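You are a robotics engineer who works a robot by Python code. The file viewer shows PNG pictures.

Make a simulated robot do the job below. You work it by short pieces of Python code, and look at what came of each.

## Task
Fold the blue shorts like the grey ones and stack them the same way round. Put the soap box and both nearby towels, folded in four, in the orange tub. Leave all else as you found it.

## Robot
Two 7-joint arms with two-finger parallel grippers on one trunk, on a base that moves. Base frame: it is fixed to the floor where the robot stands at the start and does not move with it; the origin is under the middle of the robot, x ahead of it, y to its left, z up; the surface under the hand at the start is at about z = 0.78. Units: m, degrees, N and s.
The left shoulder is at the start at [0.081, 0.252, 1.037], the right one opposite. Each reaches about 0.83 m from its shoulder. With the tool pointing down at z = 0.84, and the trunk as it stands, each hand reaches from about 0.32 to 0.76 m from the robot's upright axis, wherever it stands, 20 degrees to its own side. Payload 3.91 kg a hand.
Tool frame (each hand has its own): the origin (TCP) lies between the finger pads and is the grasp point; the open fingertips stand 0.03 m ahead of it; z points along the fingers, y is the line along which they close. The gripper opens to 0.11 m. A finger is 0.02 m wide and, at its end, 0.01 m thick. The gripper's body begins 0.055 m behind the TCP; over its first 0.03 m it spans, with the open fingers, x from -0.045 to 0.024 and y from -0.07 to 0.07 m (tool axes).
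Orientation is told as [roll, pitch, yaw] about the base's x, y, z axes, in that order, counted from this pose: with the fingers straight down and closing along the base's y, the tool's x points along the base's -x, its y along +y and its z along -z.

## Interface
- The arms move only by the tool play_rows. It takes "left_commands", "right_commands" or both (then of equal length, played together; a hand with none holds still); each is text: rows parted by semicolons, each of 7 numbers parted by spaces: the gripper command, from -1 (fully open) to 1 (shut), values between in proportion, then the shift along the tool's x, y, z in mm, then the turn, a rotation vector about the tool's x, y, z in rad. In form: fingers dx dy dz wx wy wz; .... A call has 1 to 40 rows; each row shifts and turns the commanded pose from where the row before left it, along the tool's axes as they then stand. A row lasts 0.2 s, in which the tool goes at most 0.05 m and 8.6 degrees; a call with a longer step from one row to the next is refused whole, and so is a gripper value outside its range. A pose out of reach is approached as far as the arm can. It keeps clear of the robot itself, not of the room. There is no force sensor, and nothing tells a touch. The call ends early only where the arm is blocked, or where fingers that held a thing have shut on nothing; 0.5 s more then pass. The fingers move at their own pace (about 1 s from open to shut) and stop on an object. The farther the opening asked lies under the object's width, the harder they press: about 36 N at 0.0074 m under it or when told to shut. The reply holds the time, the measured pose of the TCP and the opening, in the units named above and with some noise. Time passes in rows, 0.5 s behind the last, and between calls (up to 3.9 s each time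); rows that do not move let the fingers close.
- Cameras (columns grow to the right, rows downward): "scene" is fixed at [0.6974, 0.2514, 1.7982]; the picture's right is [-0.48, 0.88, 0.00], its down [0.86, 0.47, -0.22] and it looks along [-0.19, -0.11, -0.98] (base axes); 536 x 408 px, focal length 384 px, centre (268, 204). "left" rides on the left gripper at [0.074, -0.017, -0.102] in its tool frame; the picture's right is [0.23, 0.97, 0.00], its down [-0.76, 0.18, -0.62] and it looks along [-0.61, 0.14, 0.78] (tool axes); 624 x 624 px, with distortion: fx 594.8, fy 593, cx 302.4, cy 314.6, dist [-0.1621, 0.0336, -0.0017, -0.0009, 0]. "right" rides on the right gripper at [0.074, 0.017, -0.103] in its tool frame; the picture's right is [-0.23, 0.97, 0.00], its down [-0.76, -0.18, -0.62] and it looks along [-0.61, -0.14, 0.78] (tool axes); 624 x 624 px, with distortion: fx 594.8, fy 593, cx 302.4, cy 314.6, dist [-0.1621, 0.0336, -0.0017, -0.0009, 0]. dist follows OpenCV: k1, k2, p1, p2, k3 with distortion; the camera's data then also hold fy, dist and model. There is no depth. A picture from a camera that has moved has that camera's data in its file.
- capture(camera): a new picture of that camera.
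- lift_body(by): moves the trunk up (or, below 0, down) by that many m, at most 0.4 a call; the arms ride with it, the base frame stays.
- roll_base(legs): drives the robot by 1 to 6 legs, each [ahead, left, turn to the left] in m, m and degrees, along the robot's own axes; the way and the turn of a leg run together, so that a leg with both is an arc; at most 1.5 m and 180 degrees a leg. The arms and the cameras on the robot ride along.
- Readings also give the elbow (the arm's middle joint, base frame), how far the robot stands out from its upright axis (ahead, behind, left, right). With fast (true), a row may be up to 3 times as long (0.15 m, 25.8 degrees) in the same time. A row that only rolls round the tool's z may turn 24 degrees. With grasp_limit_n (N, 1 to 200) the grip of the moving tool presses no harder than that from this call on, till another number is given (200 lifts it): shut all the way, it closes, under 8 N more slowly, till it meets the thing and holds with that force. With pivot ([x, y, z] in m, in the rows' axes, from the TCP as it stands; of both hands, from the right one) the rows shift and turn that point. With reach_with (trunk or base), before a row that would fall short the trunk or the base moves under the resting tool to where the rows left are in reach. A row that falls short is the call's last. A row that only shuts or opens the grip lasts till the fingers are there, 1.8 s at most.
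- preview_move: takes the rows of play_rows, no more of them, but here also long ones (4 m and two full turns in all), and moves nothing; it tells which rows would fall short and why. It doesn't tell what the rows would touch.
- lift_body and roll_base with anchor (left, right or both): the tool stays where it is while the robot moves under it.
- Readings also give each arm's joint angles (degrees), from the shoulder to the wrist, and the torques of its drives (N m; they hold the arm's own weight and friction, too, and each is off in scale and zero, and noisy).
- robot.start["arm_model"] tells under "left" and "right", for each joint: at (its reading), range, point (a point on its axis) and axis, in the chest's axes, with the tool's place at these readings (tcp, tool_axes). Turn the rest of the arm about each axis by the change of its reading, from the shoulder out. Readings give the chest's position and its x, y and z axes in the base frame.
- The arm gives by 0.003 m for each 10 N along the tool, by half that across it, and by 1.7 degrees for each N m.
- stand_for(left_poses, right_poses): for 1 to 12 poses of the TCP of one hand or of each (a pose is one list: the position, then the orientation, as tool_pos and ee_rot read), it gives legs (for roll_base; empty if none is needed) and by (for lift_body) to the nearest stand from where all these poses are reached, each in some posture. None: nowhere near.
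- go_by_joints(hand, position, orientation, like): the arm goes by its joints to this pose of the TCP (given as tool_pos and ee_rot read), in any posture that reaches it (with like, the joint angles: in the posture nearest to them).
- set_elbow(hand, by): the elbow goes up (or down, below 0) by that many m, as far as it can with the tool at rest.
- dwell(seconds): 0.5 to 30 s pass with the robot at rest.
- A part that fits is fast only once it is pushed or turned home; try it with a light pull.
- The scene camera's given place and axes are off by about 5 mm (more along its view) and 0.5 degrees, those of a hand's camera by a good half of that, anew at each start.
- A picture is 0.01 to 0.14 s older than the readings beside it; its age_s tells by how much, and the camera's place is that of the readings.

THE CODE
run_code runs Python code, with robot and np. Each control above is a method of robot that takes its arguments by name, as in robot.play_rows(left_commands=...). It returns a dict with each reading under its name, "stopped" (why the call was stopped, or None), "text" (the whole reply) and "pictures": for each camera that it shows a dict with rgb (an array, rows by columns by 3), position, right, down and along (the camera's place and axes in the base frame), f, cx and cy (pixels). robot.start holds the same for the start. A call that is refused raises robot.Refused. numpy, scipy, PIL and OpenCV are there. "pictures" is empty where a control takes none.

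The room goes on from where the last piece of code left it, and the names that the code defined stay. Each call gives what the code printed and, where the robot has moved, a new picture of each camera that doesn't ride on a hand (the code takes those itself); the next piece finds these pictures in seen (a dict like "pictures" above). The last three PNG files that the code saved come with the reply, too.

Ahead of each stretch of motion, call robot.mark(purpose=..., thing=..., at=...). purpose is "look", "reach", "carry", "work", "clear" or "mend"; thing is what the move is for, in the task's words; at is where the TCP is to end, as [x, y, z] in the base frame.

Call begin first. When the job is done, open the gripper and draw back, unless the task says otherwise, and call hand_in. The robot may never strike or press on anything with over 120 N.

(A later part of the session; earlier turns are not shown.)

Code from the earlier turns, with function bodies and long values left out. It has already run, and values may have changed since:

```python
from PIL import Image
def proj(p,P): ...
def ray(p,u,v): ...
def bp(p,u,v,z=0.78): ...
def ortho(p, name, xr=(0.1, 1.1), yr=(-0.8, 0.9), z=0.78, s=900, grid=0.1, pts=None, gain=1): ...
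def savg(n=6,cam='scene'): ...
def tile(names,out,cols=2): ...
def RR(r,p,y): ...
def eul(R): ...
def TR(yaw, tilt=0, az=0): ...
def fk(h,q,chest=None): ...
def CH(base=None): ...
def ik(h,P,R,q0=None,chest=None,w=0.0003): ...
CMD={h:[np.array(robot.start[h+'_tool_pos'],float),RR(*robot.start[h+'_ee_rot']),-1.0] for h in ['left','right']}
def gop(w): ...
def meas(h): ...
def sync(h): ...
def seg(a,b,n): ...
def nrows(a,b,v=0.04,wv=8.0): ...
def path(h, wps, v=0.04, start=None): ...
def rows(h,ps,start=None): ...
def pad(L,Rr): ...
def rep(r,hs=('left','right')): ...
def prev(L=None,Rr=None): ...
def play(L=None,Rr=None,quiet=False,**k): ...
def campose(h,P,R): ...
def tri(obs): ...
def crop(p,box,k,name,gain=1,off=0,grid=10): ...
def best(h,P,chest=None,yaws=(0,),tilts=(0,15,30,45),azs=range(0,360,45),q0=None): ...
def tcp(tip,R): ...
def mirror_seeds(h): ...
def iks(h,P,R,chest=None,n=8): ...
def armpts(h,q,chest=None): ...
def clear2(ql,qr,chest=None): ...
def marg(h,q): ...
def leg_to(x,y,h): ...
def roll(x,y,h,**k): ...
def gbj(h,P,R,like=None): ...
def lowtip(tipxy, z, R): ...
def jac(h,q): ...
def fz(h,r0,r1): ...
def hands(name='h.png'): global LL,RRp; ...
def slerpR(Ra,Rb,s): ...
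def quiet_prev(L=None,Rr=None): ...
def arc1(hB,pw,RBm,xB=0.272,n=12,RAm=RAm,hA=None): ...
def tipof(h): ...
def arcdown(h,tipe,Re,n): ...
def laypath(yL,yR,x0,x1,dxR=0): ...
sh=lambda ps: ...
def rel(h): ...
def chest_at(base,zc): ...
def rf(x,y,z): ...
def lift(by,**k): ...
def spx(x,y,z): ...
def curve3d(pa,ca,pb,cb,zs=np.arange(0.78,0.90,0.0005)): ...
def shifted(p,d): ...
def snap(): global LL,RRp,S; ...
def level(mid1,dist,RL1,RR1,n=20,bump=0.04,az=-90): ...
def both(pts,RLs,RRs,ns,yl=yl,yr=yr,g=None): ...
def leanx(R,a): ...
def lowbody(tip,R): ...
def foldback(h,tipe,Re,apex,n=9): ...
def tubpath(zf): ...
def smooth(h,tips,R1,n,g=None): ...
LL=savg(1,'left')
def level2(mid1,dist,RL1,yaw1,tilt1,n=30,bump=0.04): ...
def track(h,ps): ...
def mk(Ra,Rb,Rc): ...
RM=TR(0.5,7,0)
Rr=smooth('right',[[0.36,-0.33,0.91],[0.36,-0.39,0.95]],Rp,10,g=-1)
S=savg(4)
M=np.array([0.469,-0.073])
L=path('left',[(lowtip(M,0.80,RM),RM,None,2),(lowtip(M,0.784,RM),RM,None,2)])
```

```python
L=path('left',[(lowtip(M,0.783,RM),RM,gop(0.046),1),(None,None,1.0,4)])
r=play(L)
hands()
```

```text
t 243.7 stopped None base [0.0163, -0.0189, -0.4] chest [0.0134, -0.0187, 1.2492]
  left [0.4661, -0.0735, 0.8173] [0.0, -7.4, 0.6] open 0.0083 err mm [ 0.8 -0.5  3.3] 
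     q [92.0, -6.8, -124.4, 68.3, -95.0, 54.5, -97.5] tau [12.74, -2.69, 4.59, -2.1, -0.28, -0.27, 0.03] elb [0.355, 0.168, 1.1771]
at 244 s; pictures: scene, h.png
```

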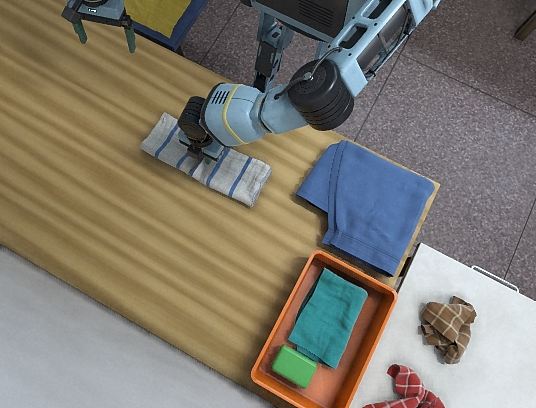

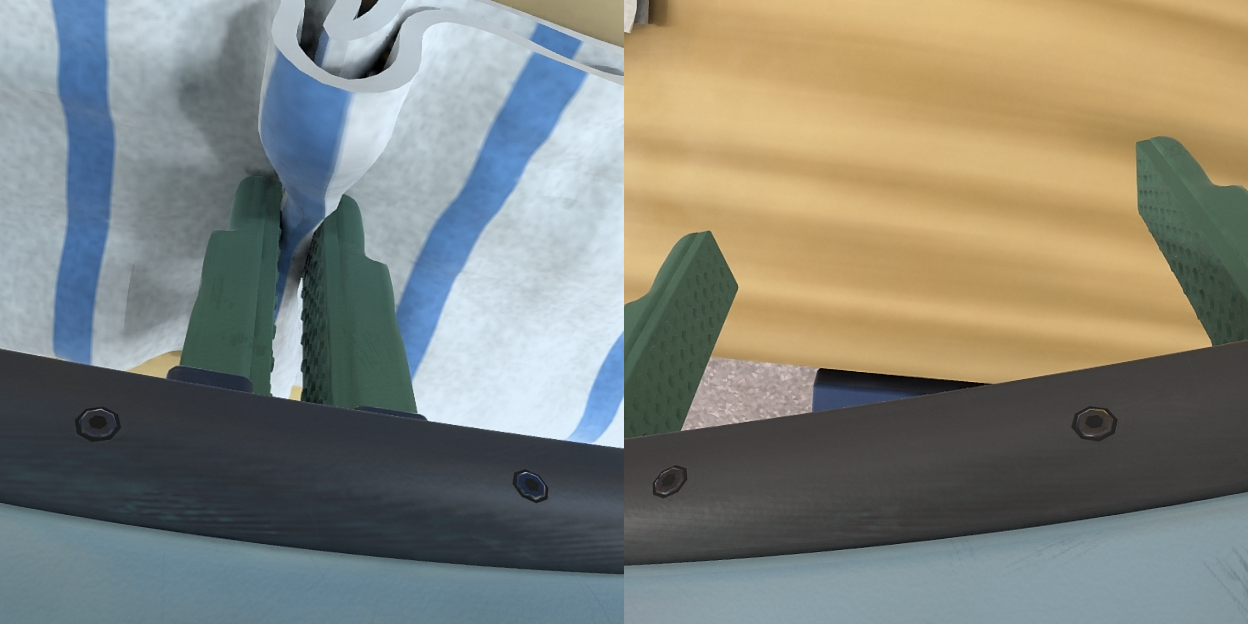

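```python
RT=TR(90,7,90); R15=leanx(RT,15)
La=path('left',[(tcp([M[0],M[1],0.97],RM),RM,None,6)])
save=list(CMD['left']); CMD['left']=list(La[-1])
Lb=smooth('left',[[0.485,-0.055,1.02],[0.54,0.04,1.065],[0.60,0.16,1.075]],R15,16)
CMD['left']=save
t=prev(La+Lb)
if 'every row' in t:
    robot.mark(purpose='carry',thing='striped towel',at=[0.60,0.414,0.86])
    r=play(La+Lb)
    snap(); S=savg(4)
    Image.fromarray(S['rgb']).resize((1072,816),Image.LANCZOS).save('s.png')
```

```text
every row is in reach
t 248.6 stopped None base [0.0164, -0.019, -0.4] chest [0.0143, -0.019, 1.249]
  left [0.5915, 0.1562, 1.1038] [-15.2, -6.9, 92.0] open 0.008 err mm [-0.8 -0.1  0. ] 
     q [125.0, 24.0, -120.4, 83.1, -82.3, 70.6, -33.7] tau [18.13, -0.46, 7.4, -3.8, -0.2, 0.12, 0.13] elb [0.3289, 0.3439, 1.358]
at 250 s; pictures: scene, h.png, s.png
```

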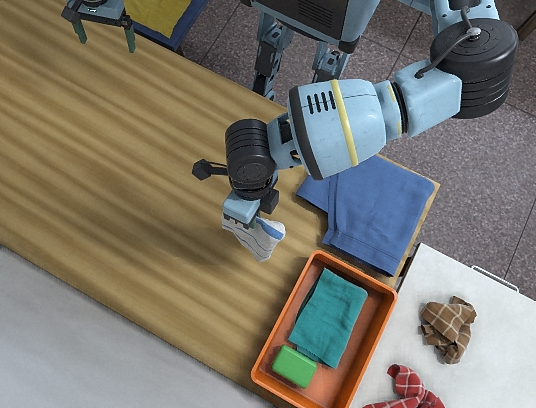

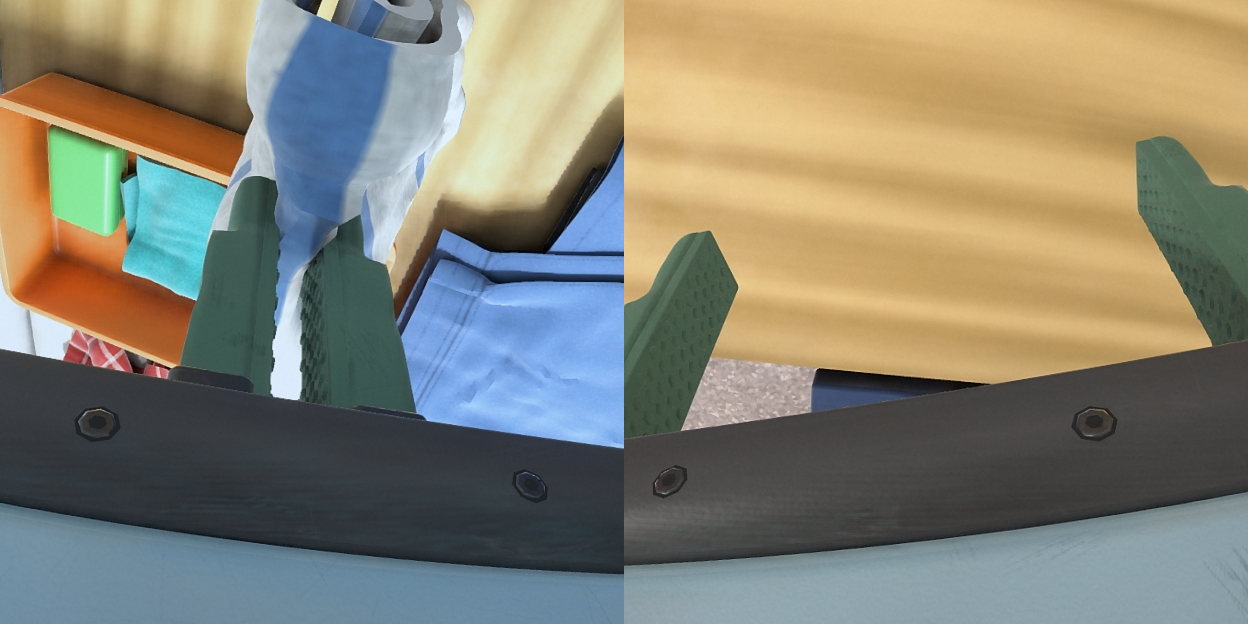

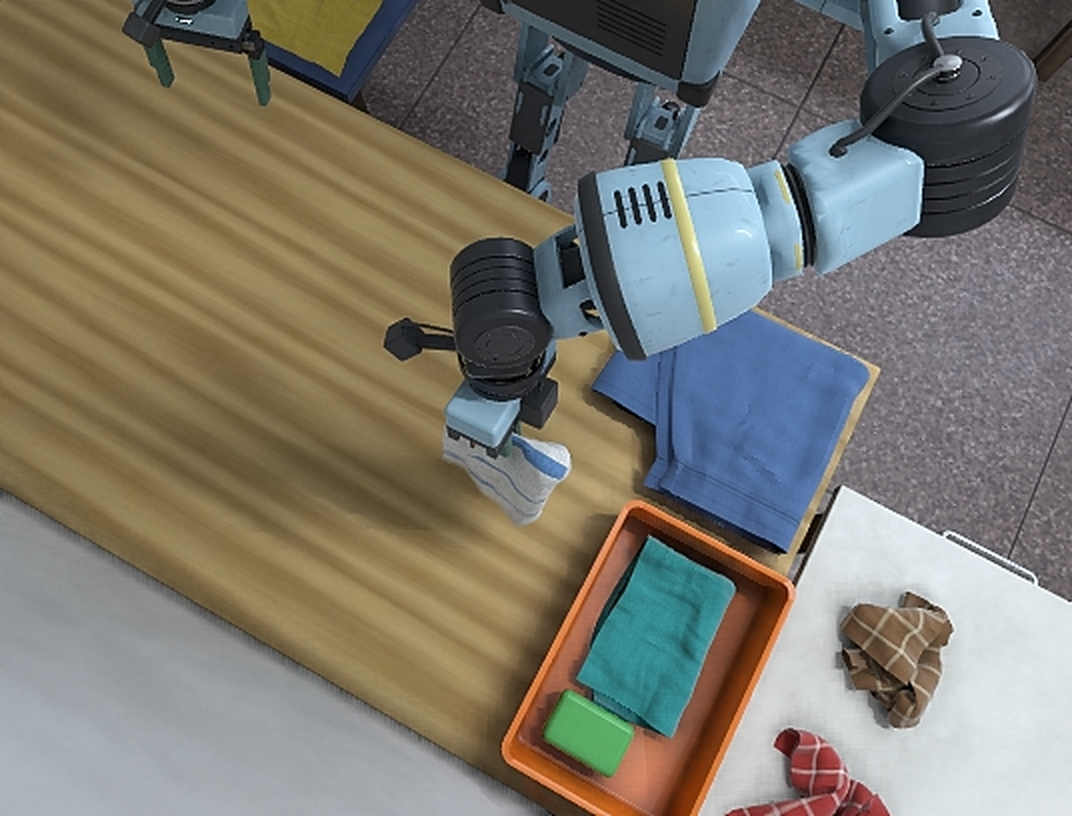

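```python
S=savg(8)
im=S['rgb'][180:290,200:310]
Image.fromarray(im).resize((880,880),Image.BICUBIC).save('c.png')
ortho(S,'o.png',xr=(0.5,0.93),yr=(0.25,0.58),z=0.805,s=2000,grid=0.05)
for z in (0.88,0.9,0.92): print(z,bp(S,262,261,z))
print(proj(S,np.array([tipof('left')])))
print(LL['position'],RRp['position'],RRp['along'])
```

```text
0.88 [0.64376384 0.20581023 0.88      ]
0.9 [0.64493213 0.20680325 0.9       ]
0.92 [0.64610042 0.20779628 0.92      ]
[[250.49316385 221.41331477]]
[0.5848 0.0714 1.1968] [ 0.3982 -0.3825  1.0986] [-0.3943 -0.0738 -0.916 ]
at 251 s; pictures: c.png, o.png
```

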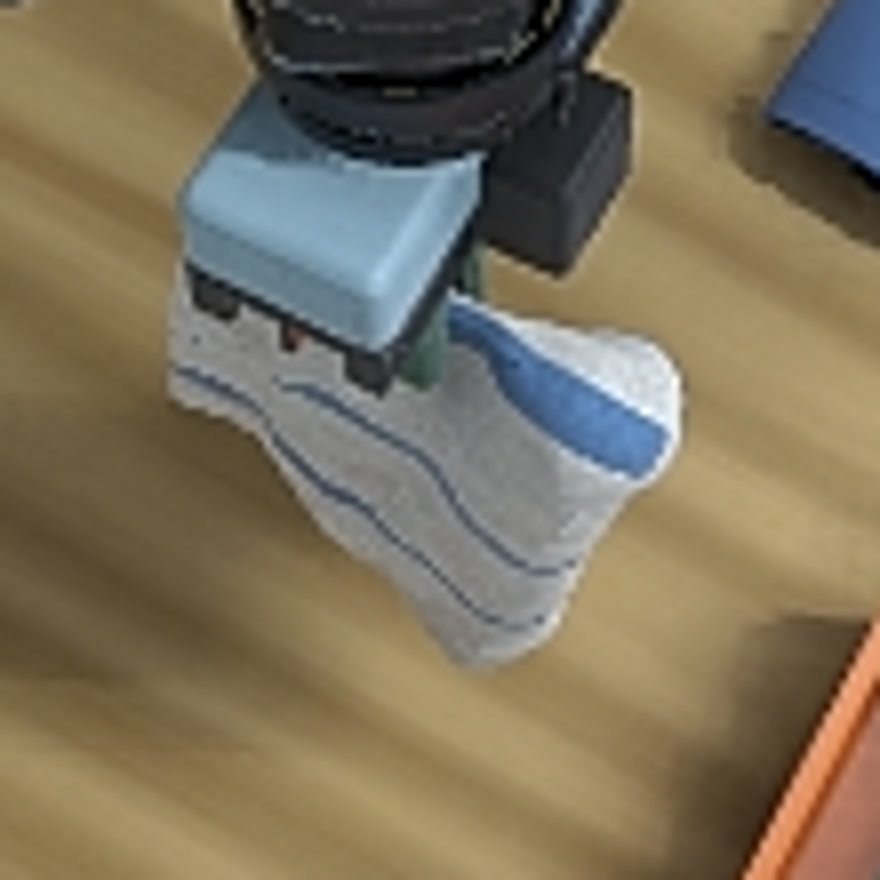

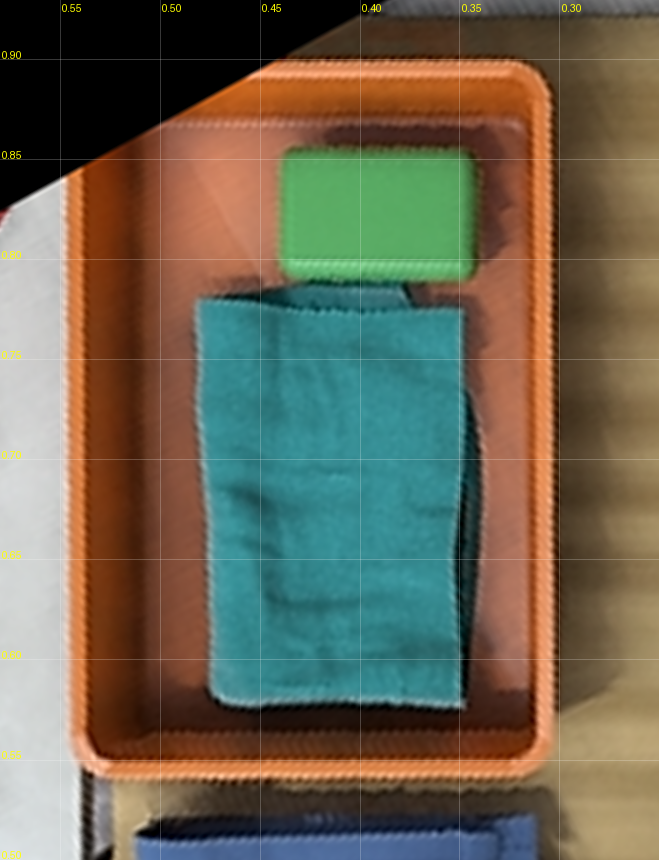

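```python
yT=0.412
def wp(x,y,z,a,n): 
    R=leanx(RT,a); return (tcp([x,y,z],R),R,None,n)
def tub2(xm,am):
    return path('left',[wp(0.69,yT-0.04,1.085,35,6),wp(0.775,yT,1.055,48,3),wp(xm,yT,1.012,am,2),wp(0.78,yT,0.982,49,2),wp(0.735,yT,0.952,41,2),wp(0.685,yT,0.91,31,3)])
for xm,am in [(0.82,54),(0.815,54),(0.81,54),(0.80,52)]:
    Lx=tub2(xm,am); print(xm,am,len(Lx),quiet_prev(Lx)[:160])
for x,z,a in [(0.82,1.012,54),(0.78,0.982,49),(0.735,0.952,41),(0.685,0.91,31),(0.615,0.855,14),(0.60,0.828,10)]:
    R=leanx(RT,a); tip=np.array([x,yT,z])
    pts=np.array([tip+R@np.array([xx,yy,-0.085]) for xx in (-0.045,0.024) for yy in (-0.07,0.07)])
    print(x,z,a,np.round(pts[np.argmin(pts[:,2])],3))
```

```text
0.82 54 18 every row is in reach
0.815 54 18 every row is in reach
0.81 54 18 every row is in reach
0.8 52 18 every row is in reach
0.82 1.012 54 [0.713 0.378 1.003]
0.78 0.982 49 [0.673 0.378 0.983]
0.735 0.952 41 [0.629 0.378 0.968]
0.685 0.91 31 [0.583 0.378 0.944]
0.615 0.855 14 [0.527 0.378 0.917]
0.6 0.828 10 [0.517 0.378 0.896]
at 251 s; pictures: scene
```

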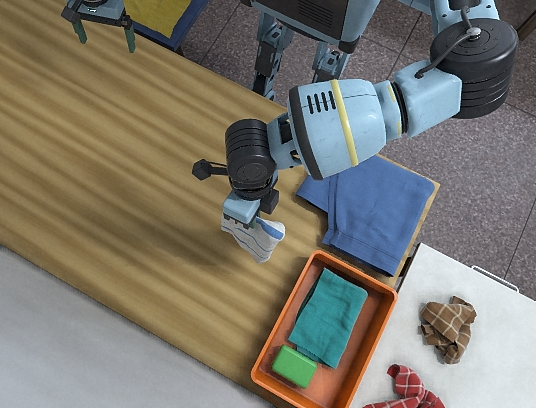

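```python
Lx=tub2(0.81,54)
robot.mark(purpose='carry',thing='striped towel',at=list(map(float,tcp([0.60,yT,0.828],leanx(RT,10)))))
r=play(Lx[:11])
snap(); S=savg(4)
Image.fromarray(S['rgb'][230:408,220:420]).resize((1000,890),Image.BICUBIC).save('c.png')
```

```text
t 253.2 stopped None base [0.0164, -0.019, -0.4] chest [0.0145, -0.0188, 1.2491]
  left [0.7857, 0.4081, 1.0303] [-54.1, -3.9, 96.0] open 0.008 err mm [-0.2 -0.2  0.8] 
     q [99.6, 30.4, -117.0, 37.3, -97.6, 21.5, -59.4] tau [20.07, -0.5, 4.95, -4.16, -0.33, -0.82, -0.02] elb [0.3351, 0.377, 1.2229]
at 254 s; pictures: scene, h.png, c.png
```

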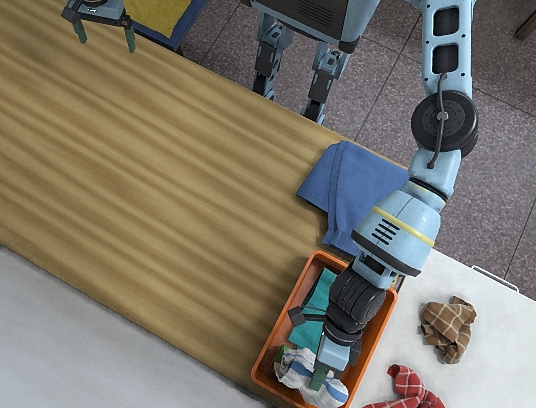

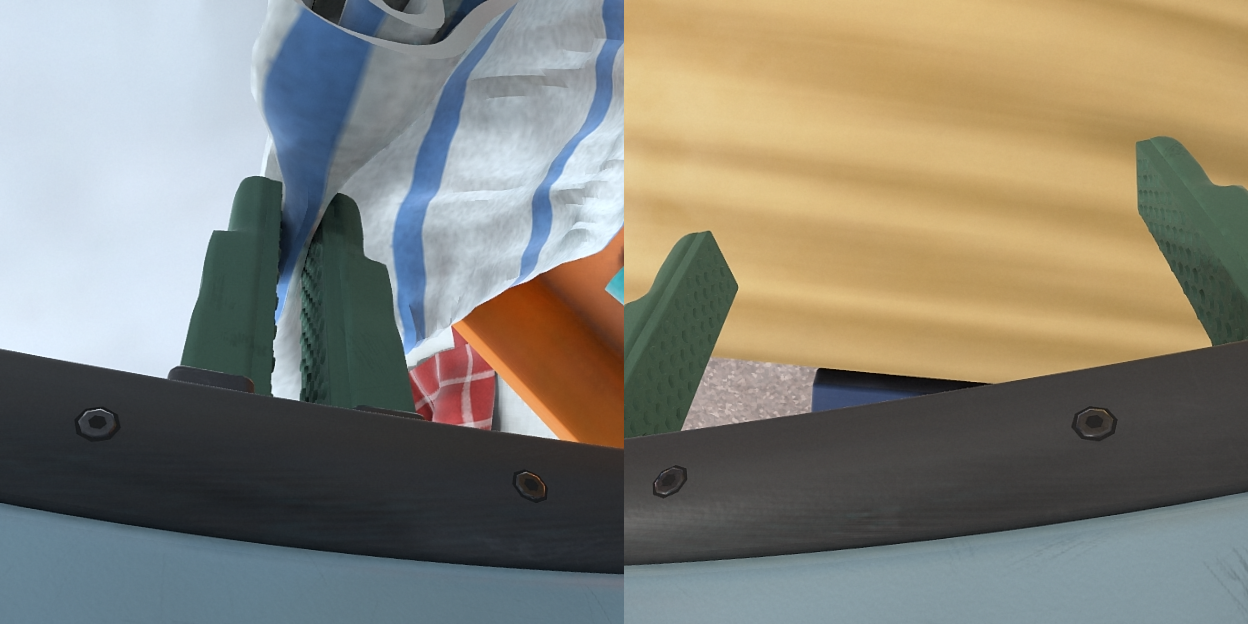

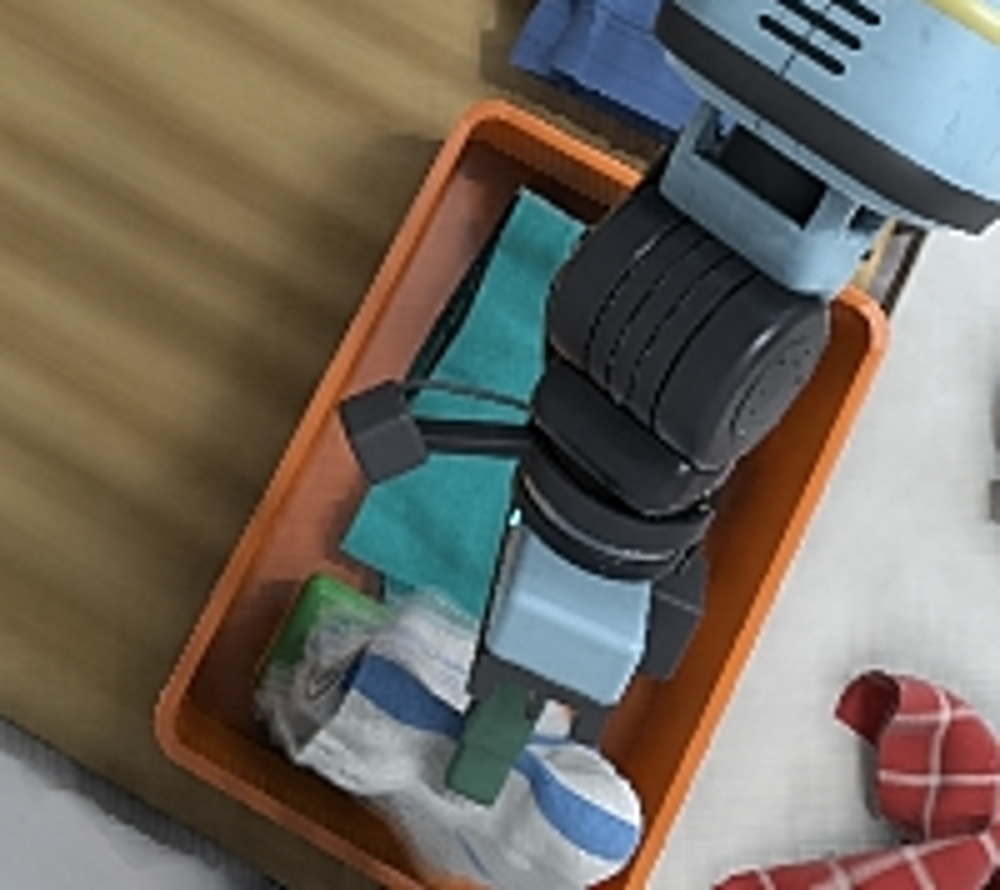

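```python
snap(); S=savg(4)
Image.fromarray(S['rgb'][300:408,240:380]).resize((1120,864),Image.BICUBIC).save('c.png')
ortho(S,'o.png',xr=(0.65,0.95),yr=(0.25,0.58),z=0.84,s=2500,grid=0.05)
```

```text
at 258 s; pictures: h.png, c.png, o.png
```

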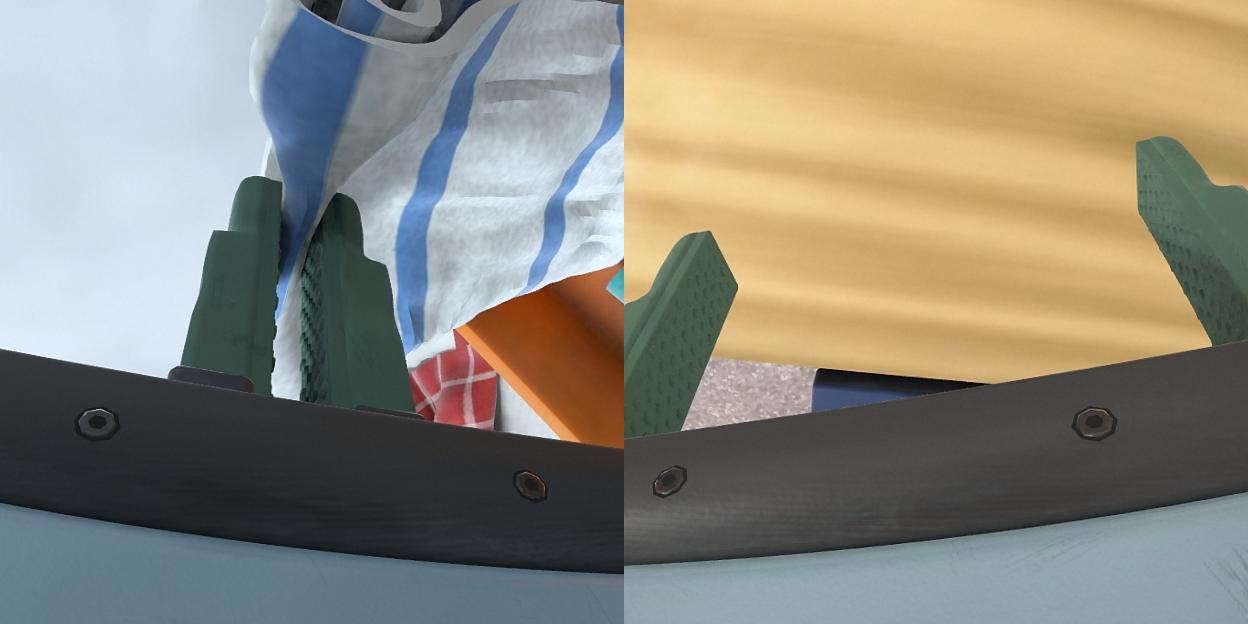

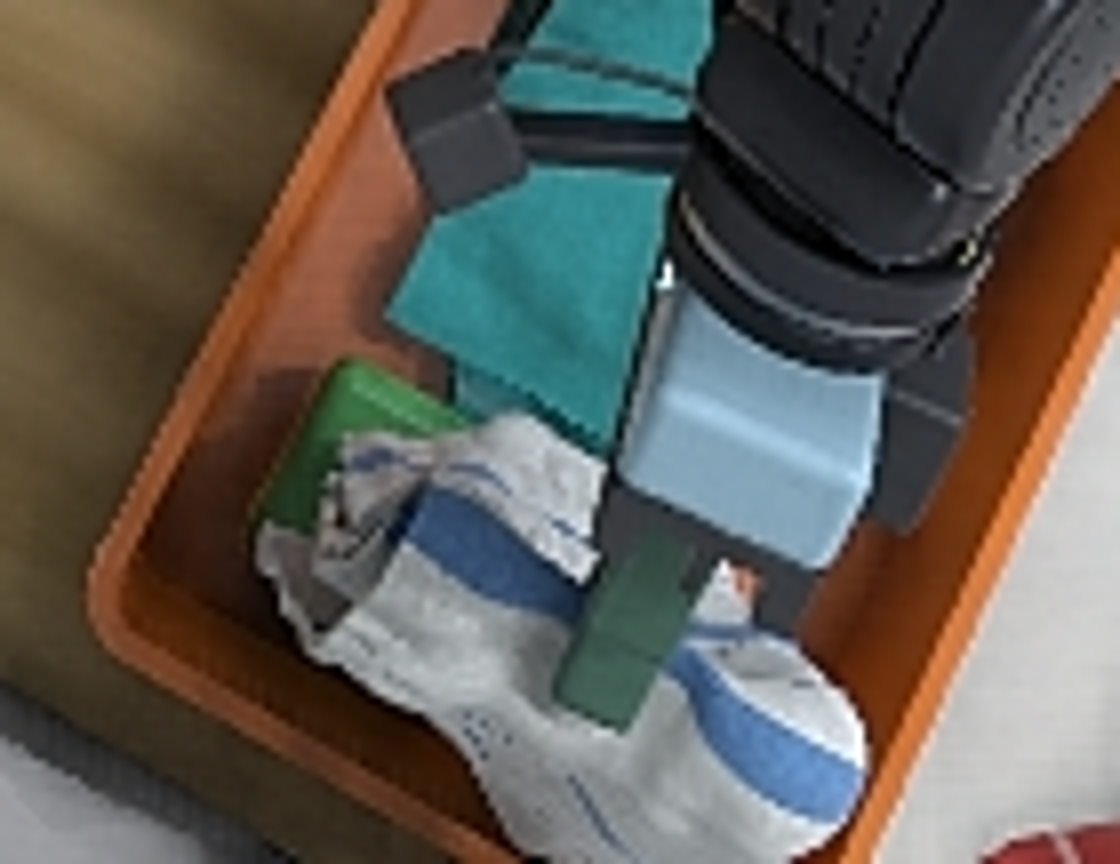

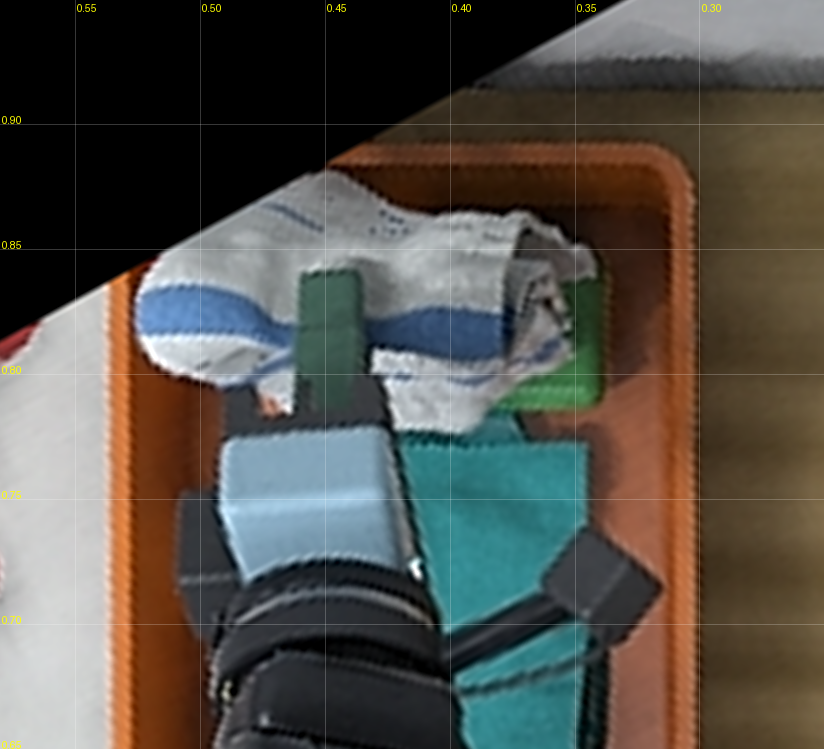

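```python
Lx=path('left',[wp(0.802,yT,0.972,52,2),wp(0.77,yT,0.962,47,2),wp(0.735,yT,0.947,41,2),wp(0.695,yT,0.917,33,2)])
t=prev(Lx)
if 'every row' in t:
    r=play(Lx)
    snap(); S=savg(4)
    Image.fromarray(S['rgb'][280:408,240:400]).resize((1120,896),Image.BICUBIC).save('c.png')
    ortho(S,'o.png',xr=(0.6,0.95),yr=(0.25,0.58),z=0.81,s=2500,grid=0.05)
```

```text
every row is in reach
t 260.3 stopped None base [0.0163, -0.019, -0.4] chest [0.014, -0.0189, 1.2493]
  left [0.6785, 0.4086, 0.9415] [-33.7, -5.8, 93.9] open 0.0077 err mm [-0.3  0.3 -0.5] 
     q [101.7, 41.7, -122.2, 61.9, -101.1, 35.0, -52.6] tau [17.97, -0.36, 6.29, -3.29, -0.1, -0.12, -0.08] elb [0.301, 0.435, 1.2331]
at 261 s; pictures: scene, h.png, c.png, o.png
```

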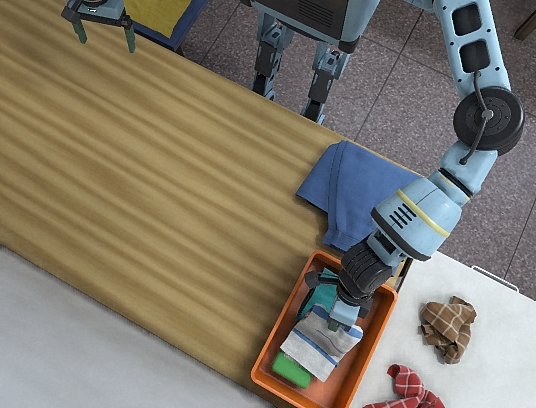

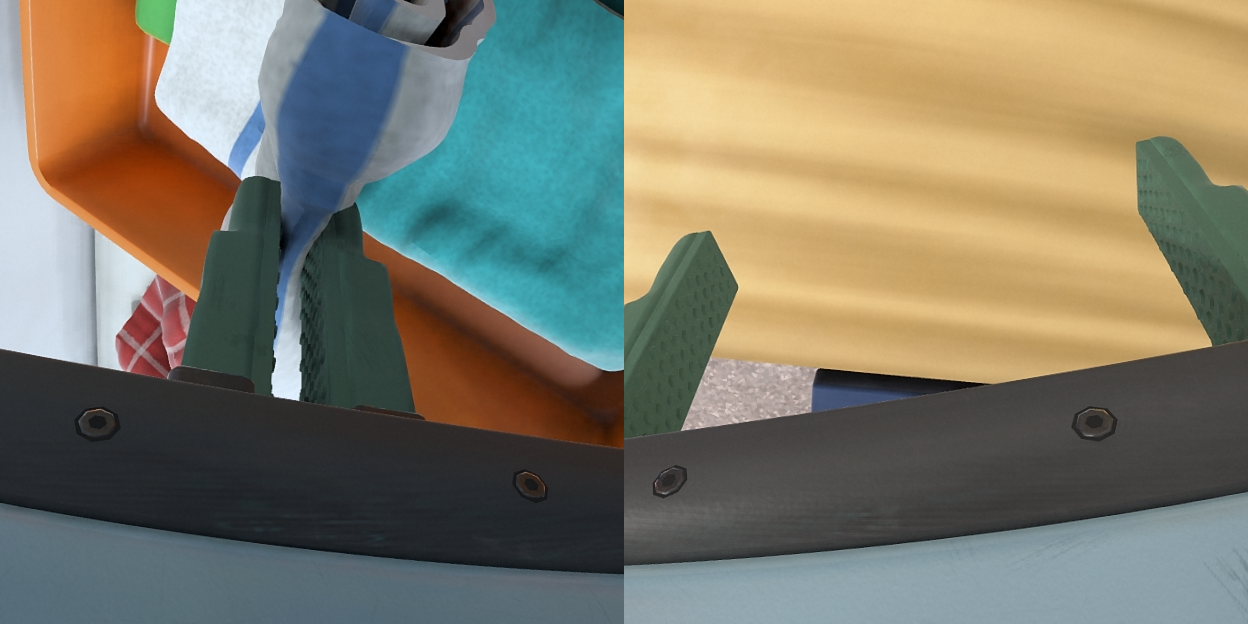

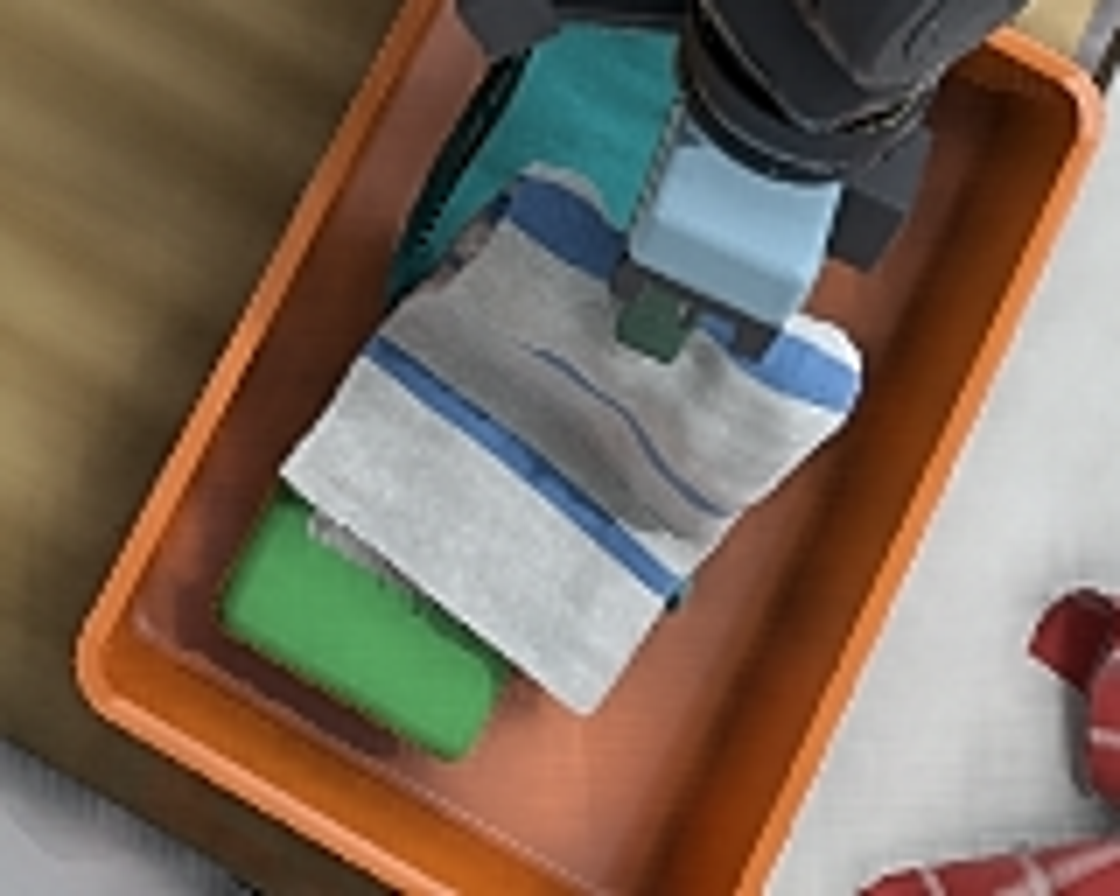

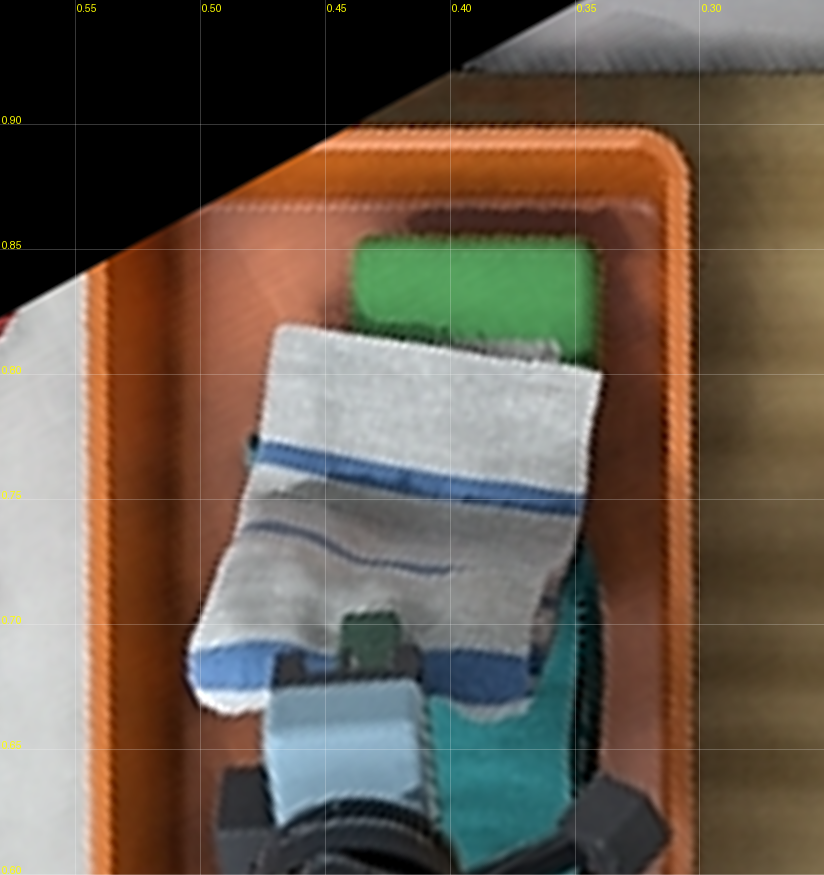

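```python
Lx=path('left',[wp(0.655,yT,0.885,24,2),wp(0.618,yT,0.857,15,2),wp(0.60,yT,0.832,10,2)])
t=prev(Lx)
if 'every row' in t:
    r=play(Lx)
    snap(); S=savg(4)
    Image.fromarray(S['rgb'][250:408,240:410]).resize((1020,948),Image.BICUBIC).save('c.png')
    ortho(S,'o.png',xr=(0.52,0.92),yr=(0.25,0.58),z=0.815,s=2200,grid=0.05)
```

```text
every row is in reach
t 264.7 stopped None base [0.0164, -0.019, -0.4] chest [0.0139, -0.0189, 1.2493]
  left [0.5946, 0.4079, 0.8612] [-10.0, -6.8, 91.3] open 0.0077 err mm [-0.2 -0.4 -0.1] 
     q [95.5, 41.0, -121.3, 60.2, -87.1, 50.8, -65.9] tau [16.38, -0.14, 5.69, -3.42, -0.13, 0.31, -0.11] elb [0.2999, 0.431, 1.204]
at 265 s; pictures: scene, h.png, c.png, o.png
```

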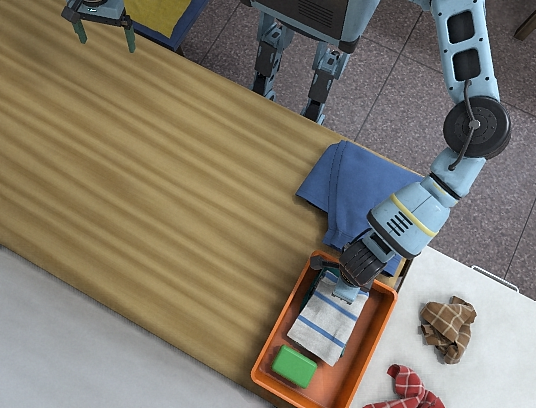

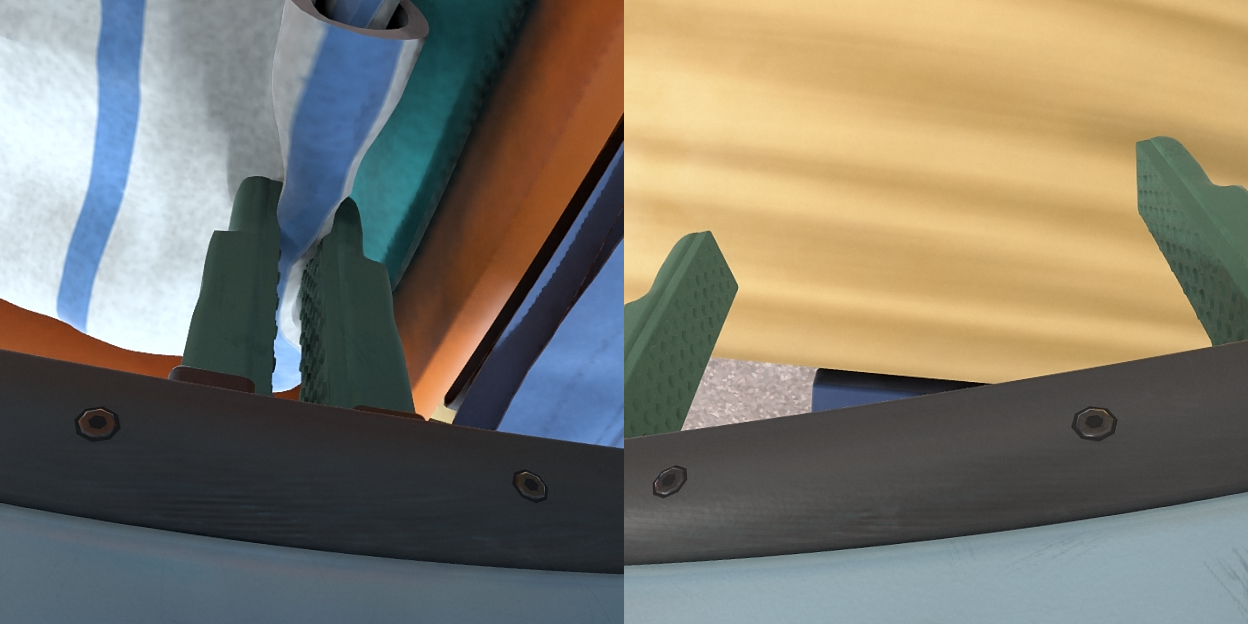

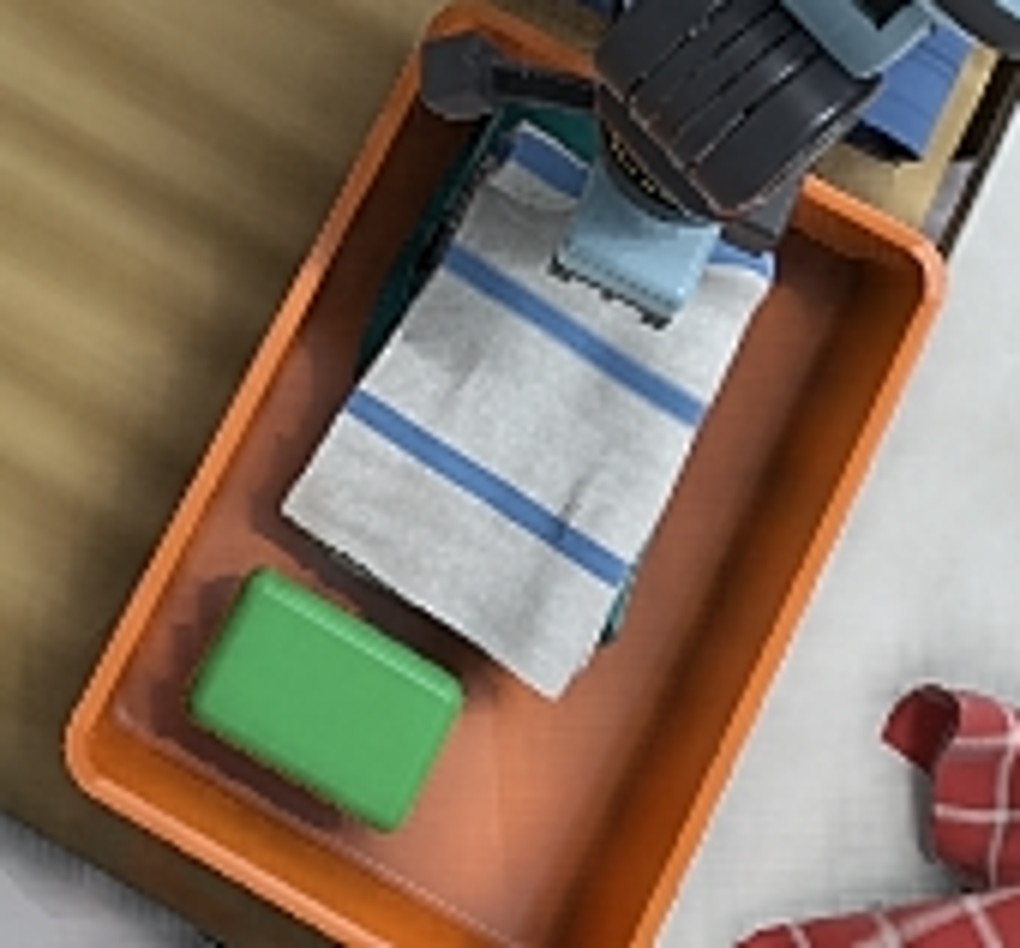

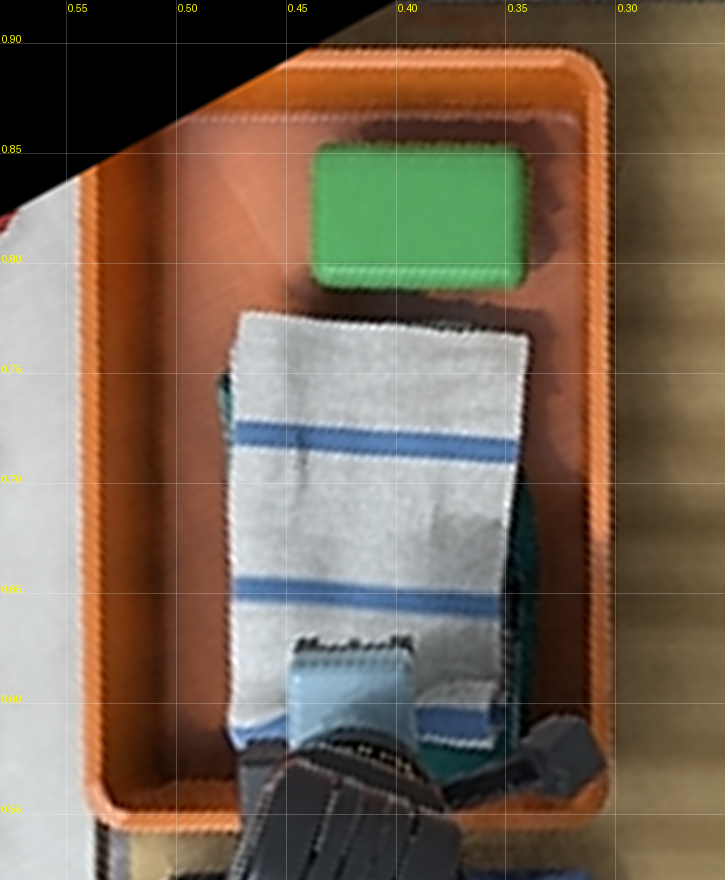

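```python
g=gop(0.022); R10=leanx(RT,10)
Pv=np.array([0.685,0.305,0.94]); Rv=leanx(TR(90,3,-90),14)
La=path('left',[(None,None,g,1),(None,None,g,1),(tcp([0.598,yT,0.92],R10),R10,g,3)])
t=prev(La)
robot.mark(purpose='clear',thing='striped towel',at=list(map(float,La[-1][0])))
r=play(La)
snap(); S=savg(4)
ortho(S,'o.png',xr=(0.52,0.92),yr=(0.25,0.58),z=0.815,s=2200,grid=0.05)
```

```text
every row is in reach
t 266.4 stopped None base [0.0163, -0.019, -0.4] chest [0.0145, -0.0188, 1.2488]
  left [0.5917, 0.4077, 0.9491] [-10.2, -6.8, 91.3] open 0.0218 err mm [-1.1 -0.6 -0.2] 
     q [107.8, 46.3, -123.0, 71.0, -87.2, 58.7, -63.5] tau [16.73, -1.38, 6.77, -2.95, -0.26, 0.1, -0.05] elb [0.2839, 0.455, 1.2572]
at 266 s; pictures: scene, h.png, o.png
```

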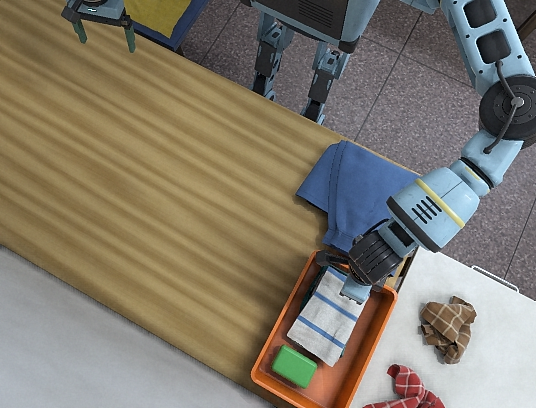

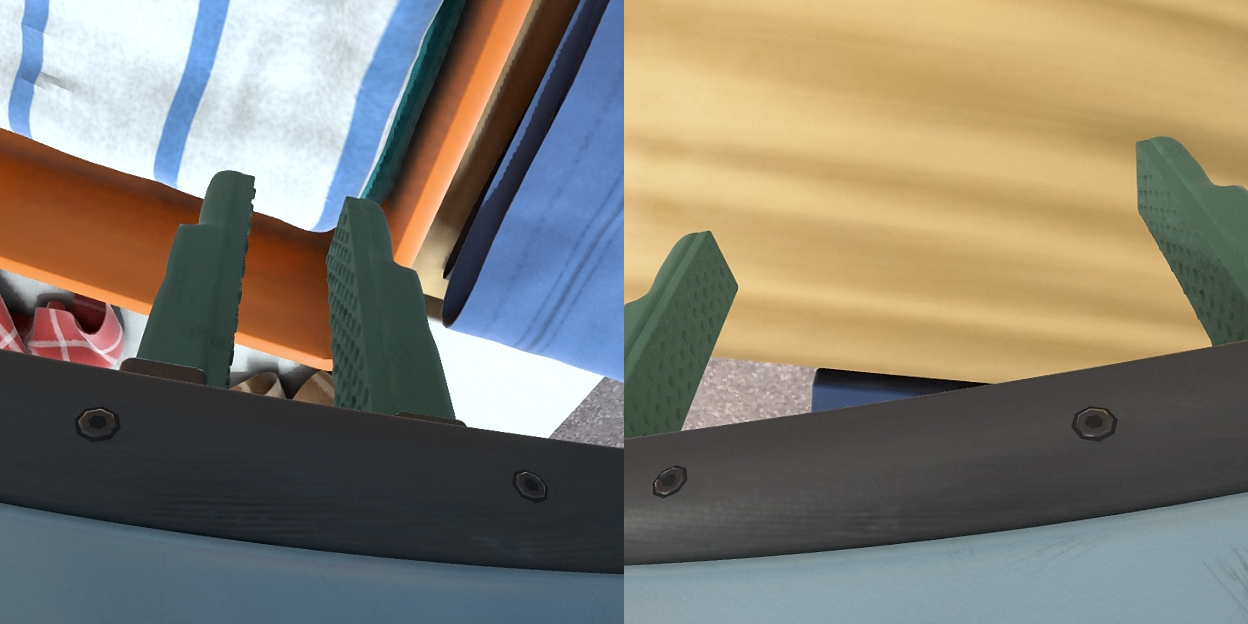

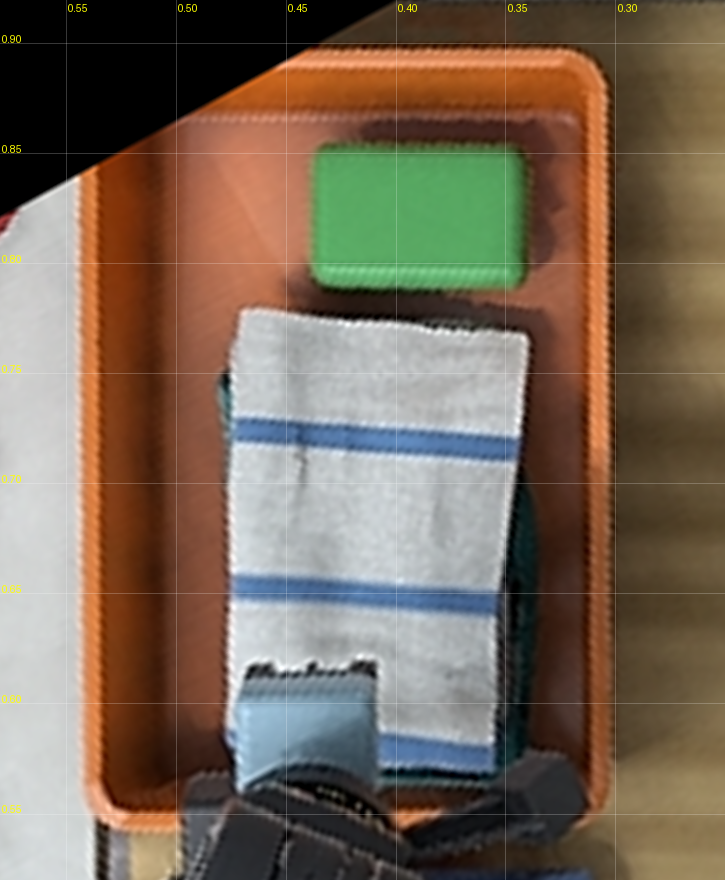

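```python
Pv=np.array([0.665,0.30,0.945])
Lx=smooth('left',[[0.625,0.365,0.945],Pv],Rv,7,g=-1)
t=prev(Lx)
if 'every row' in t:
    robot.mark(purpose='clear',thing='striped towel',at=list(map(float,Lx[-1][0])))
    r=play(Lx)
    LL=savg(4,'left'); S=savg(4)
    Image.fromarray(LL['rgb']).resize((1248,1248),Image.BICUBIC).save('h.png')
```

```text
every row is in reach
t 268.4 stopped None base [0.0163, -0.019, -0.4] chest [0.0145, -0.0187, 1.2488]
  left [0.6569, 0.3009, 0.974] [-14.1, 2.7, 89.5] open 0.1101 err mm [-0.9 -0.7 -0.1] 
     q [103.8, 34.0, -113.9, 58.8, -79.4, 58.0, -66.3] tau [19.03, -0.47, 6.38, -3.57, -0.13, -0.22, -0.01] elb [0.3269, 0.3951, 1.2458]
at 268 s; pictures: scene, h.png
```

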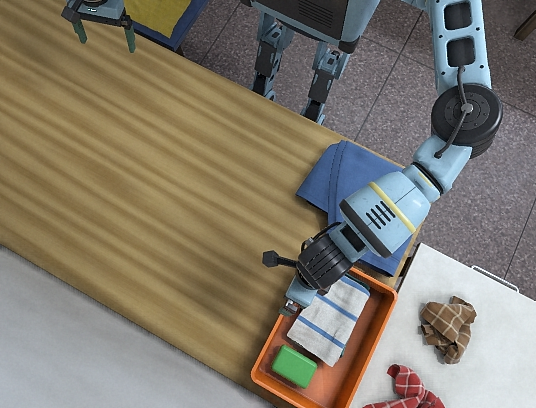

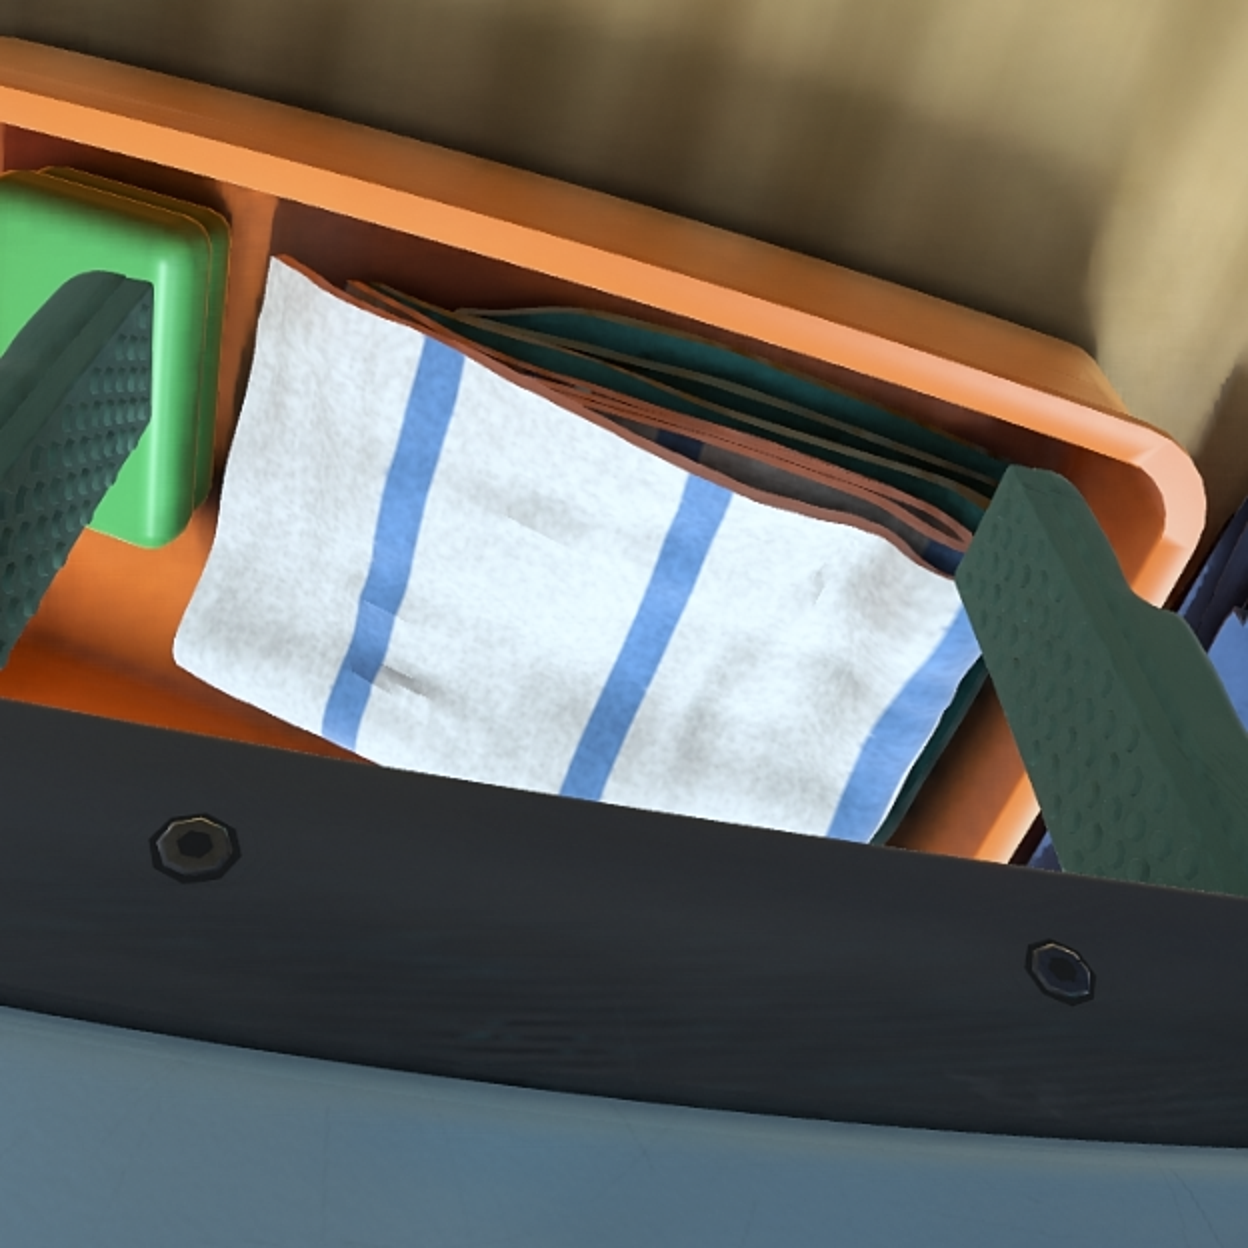

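```python
LL=savg(8,'left')
im=LL['rgb'][110:310,120:520].astype(float)/255
im=(np.clip(im**0.55,0,1)*255).astype(np.uint8)
Image.fromarray(im).resize((1600,800),Image.BICUBIC).save('c.png')
ortho(LL,'o.png',xr=(0.54,0.88),yr=(0.28,0.54),z=0.805,s=2600,grid=0.05,gain=1.5)
```

```text
at 268 s; pictures: c.png, o.png
```

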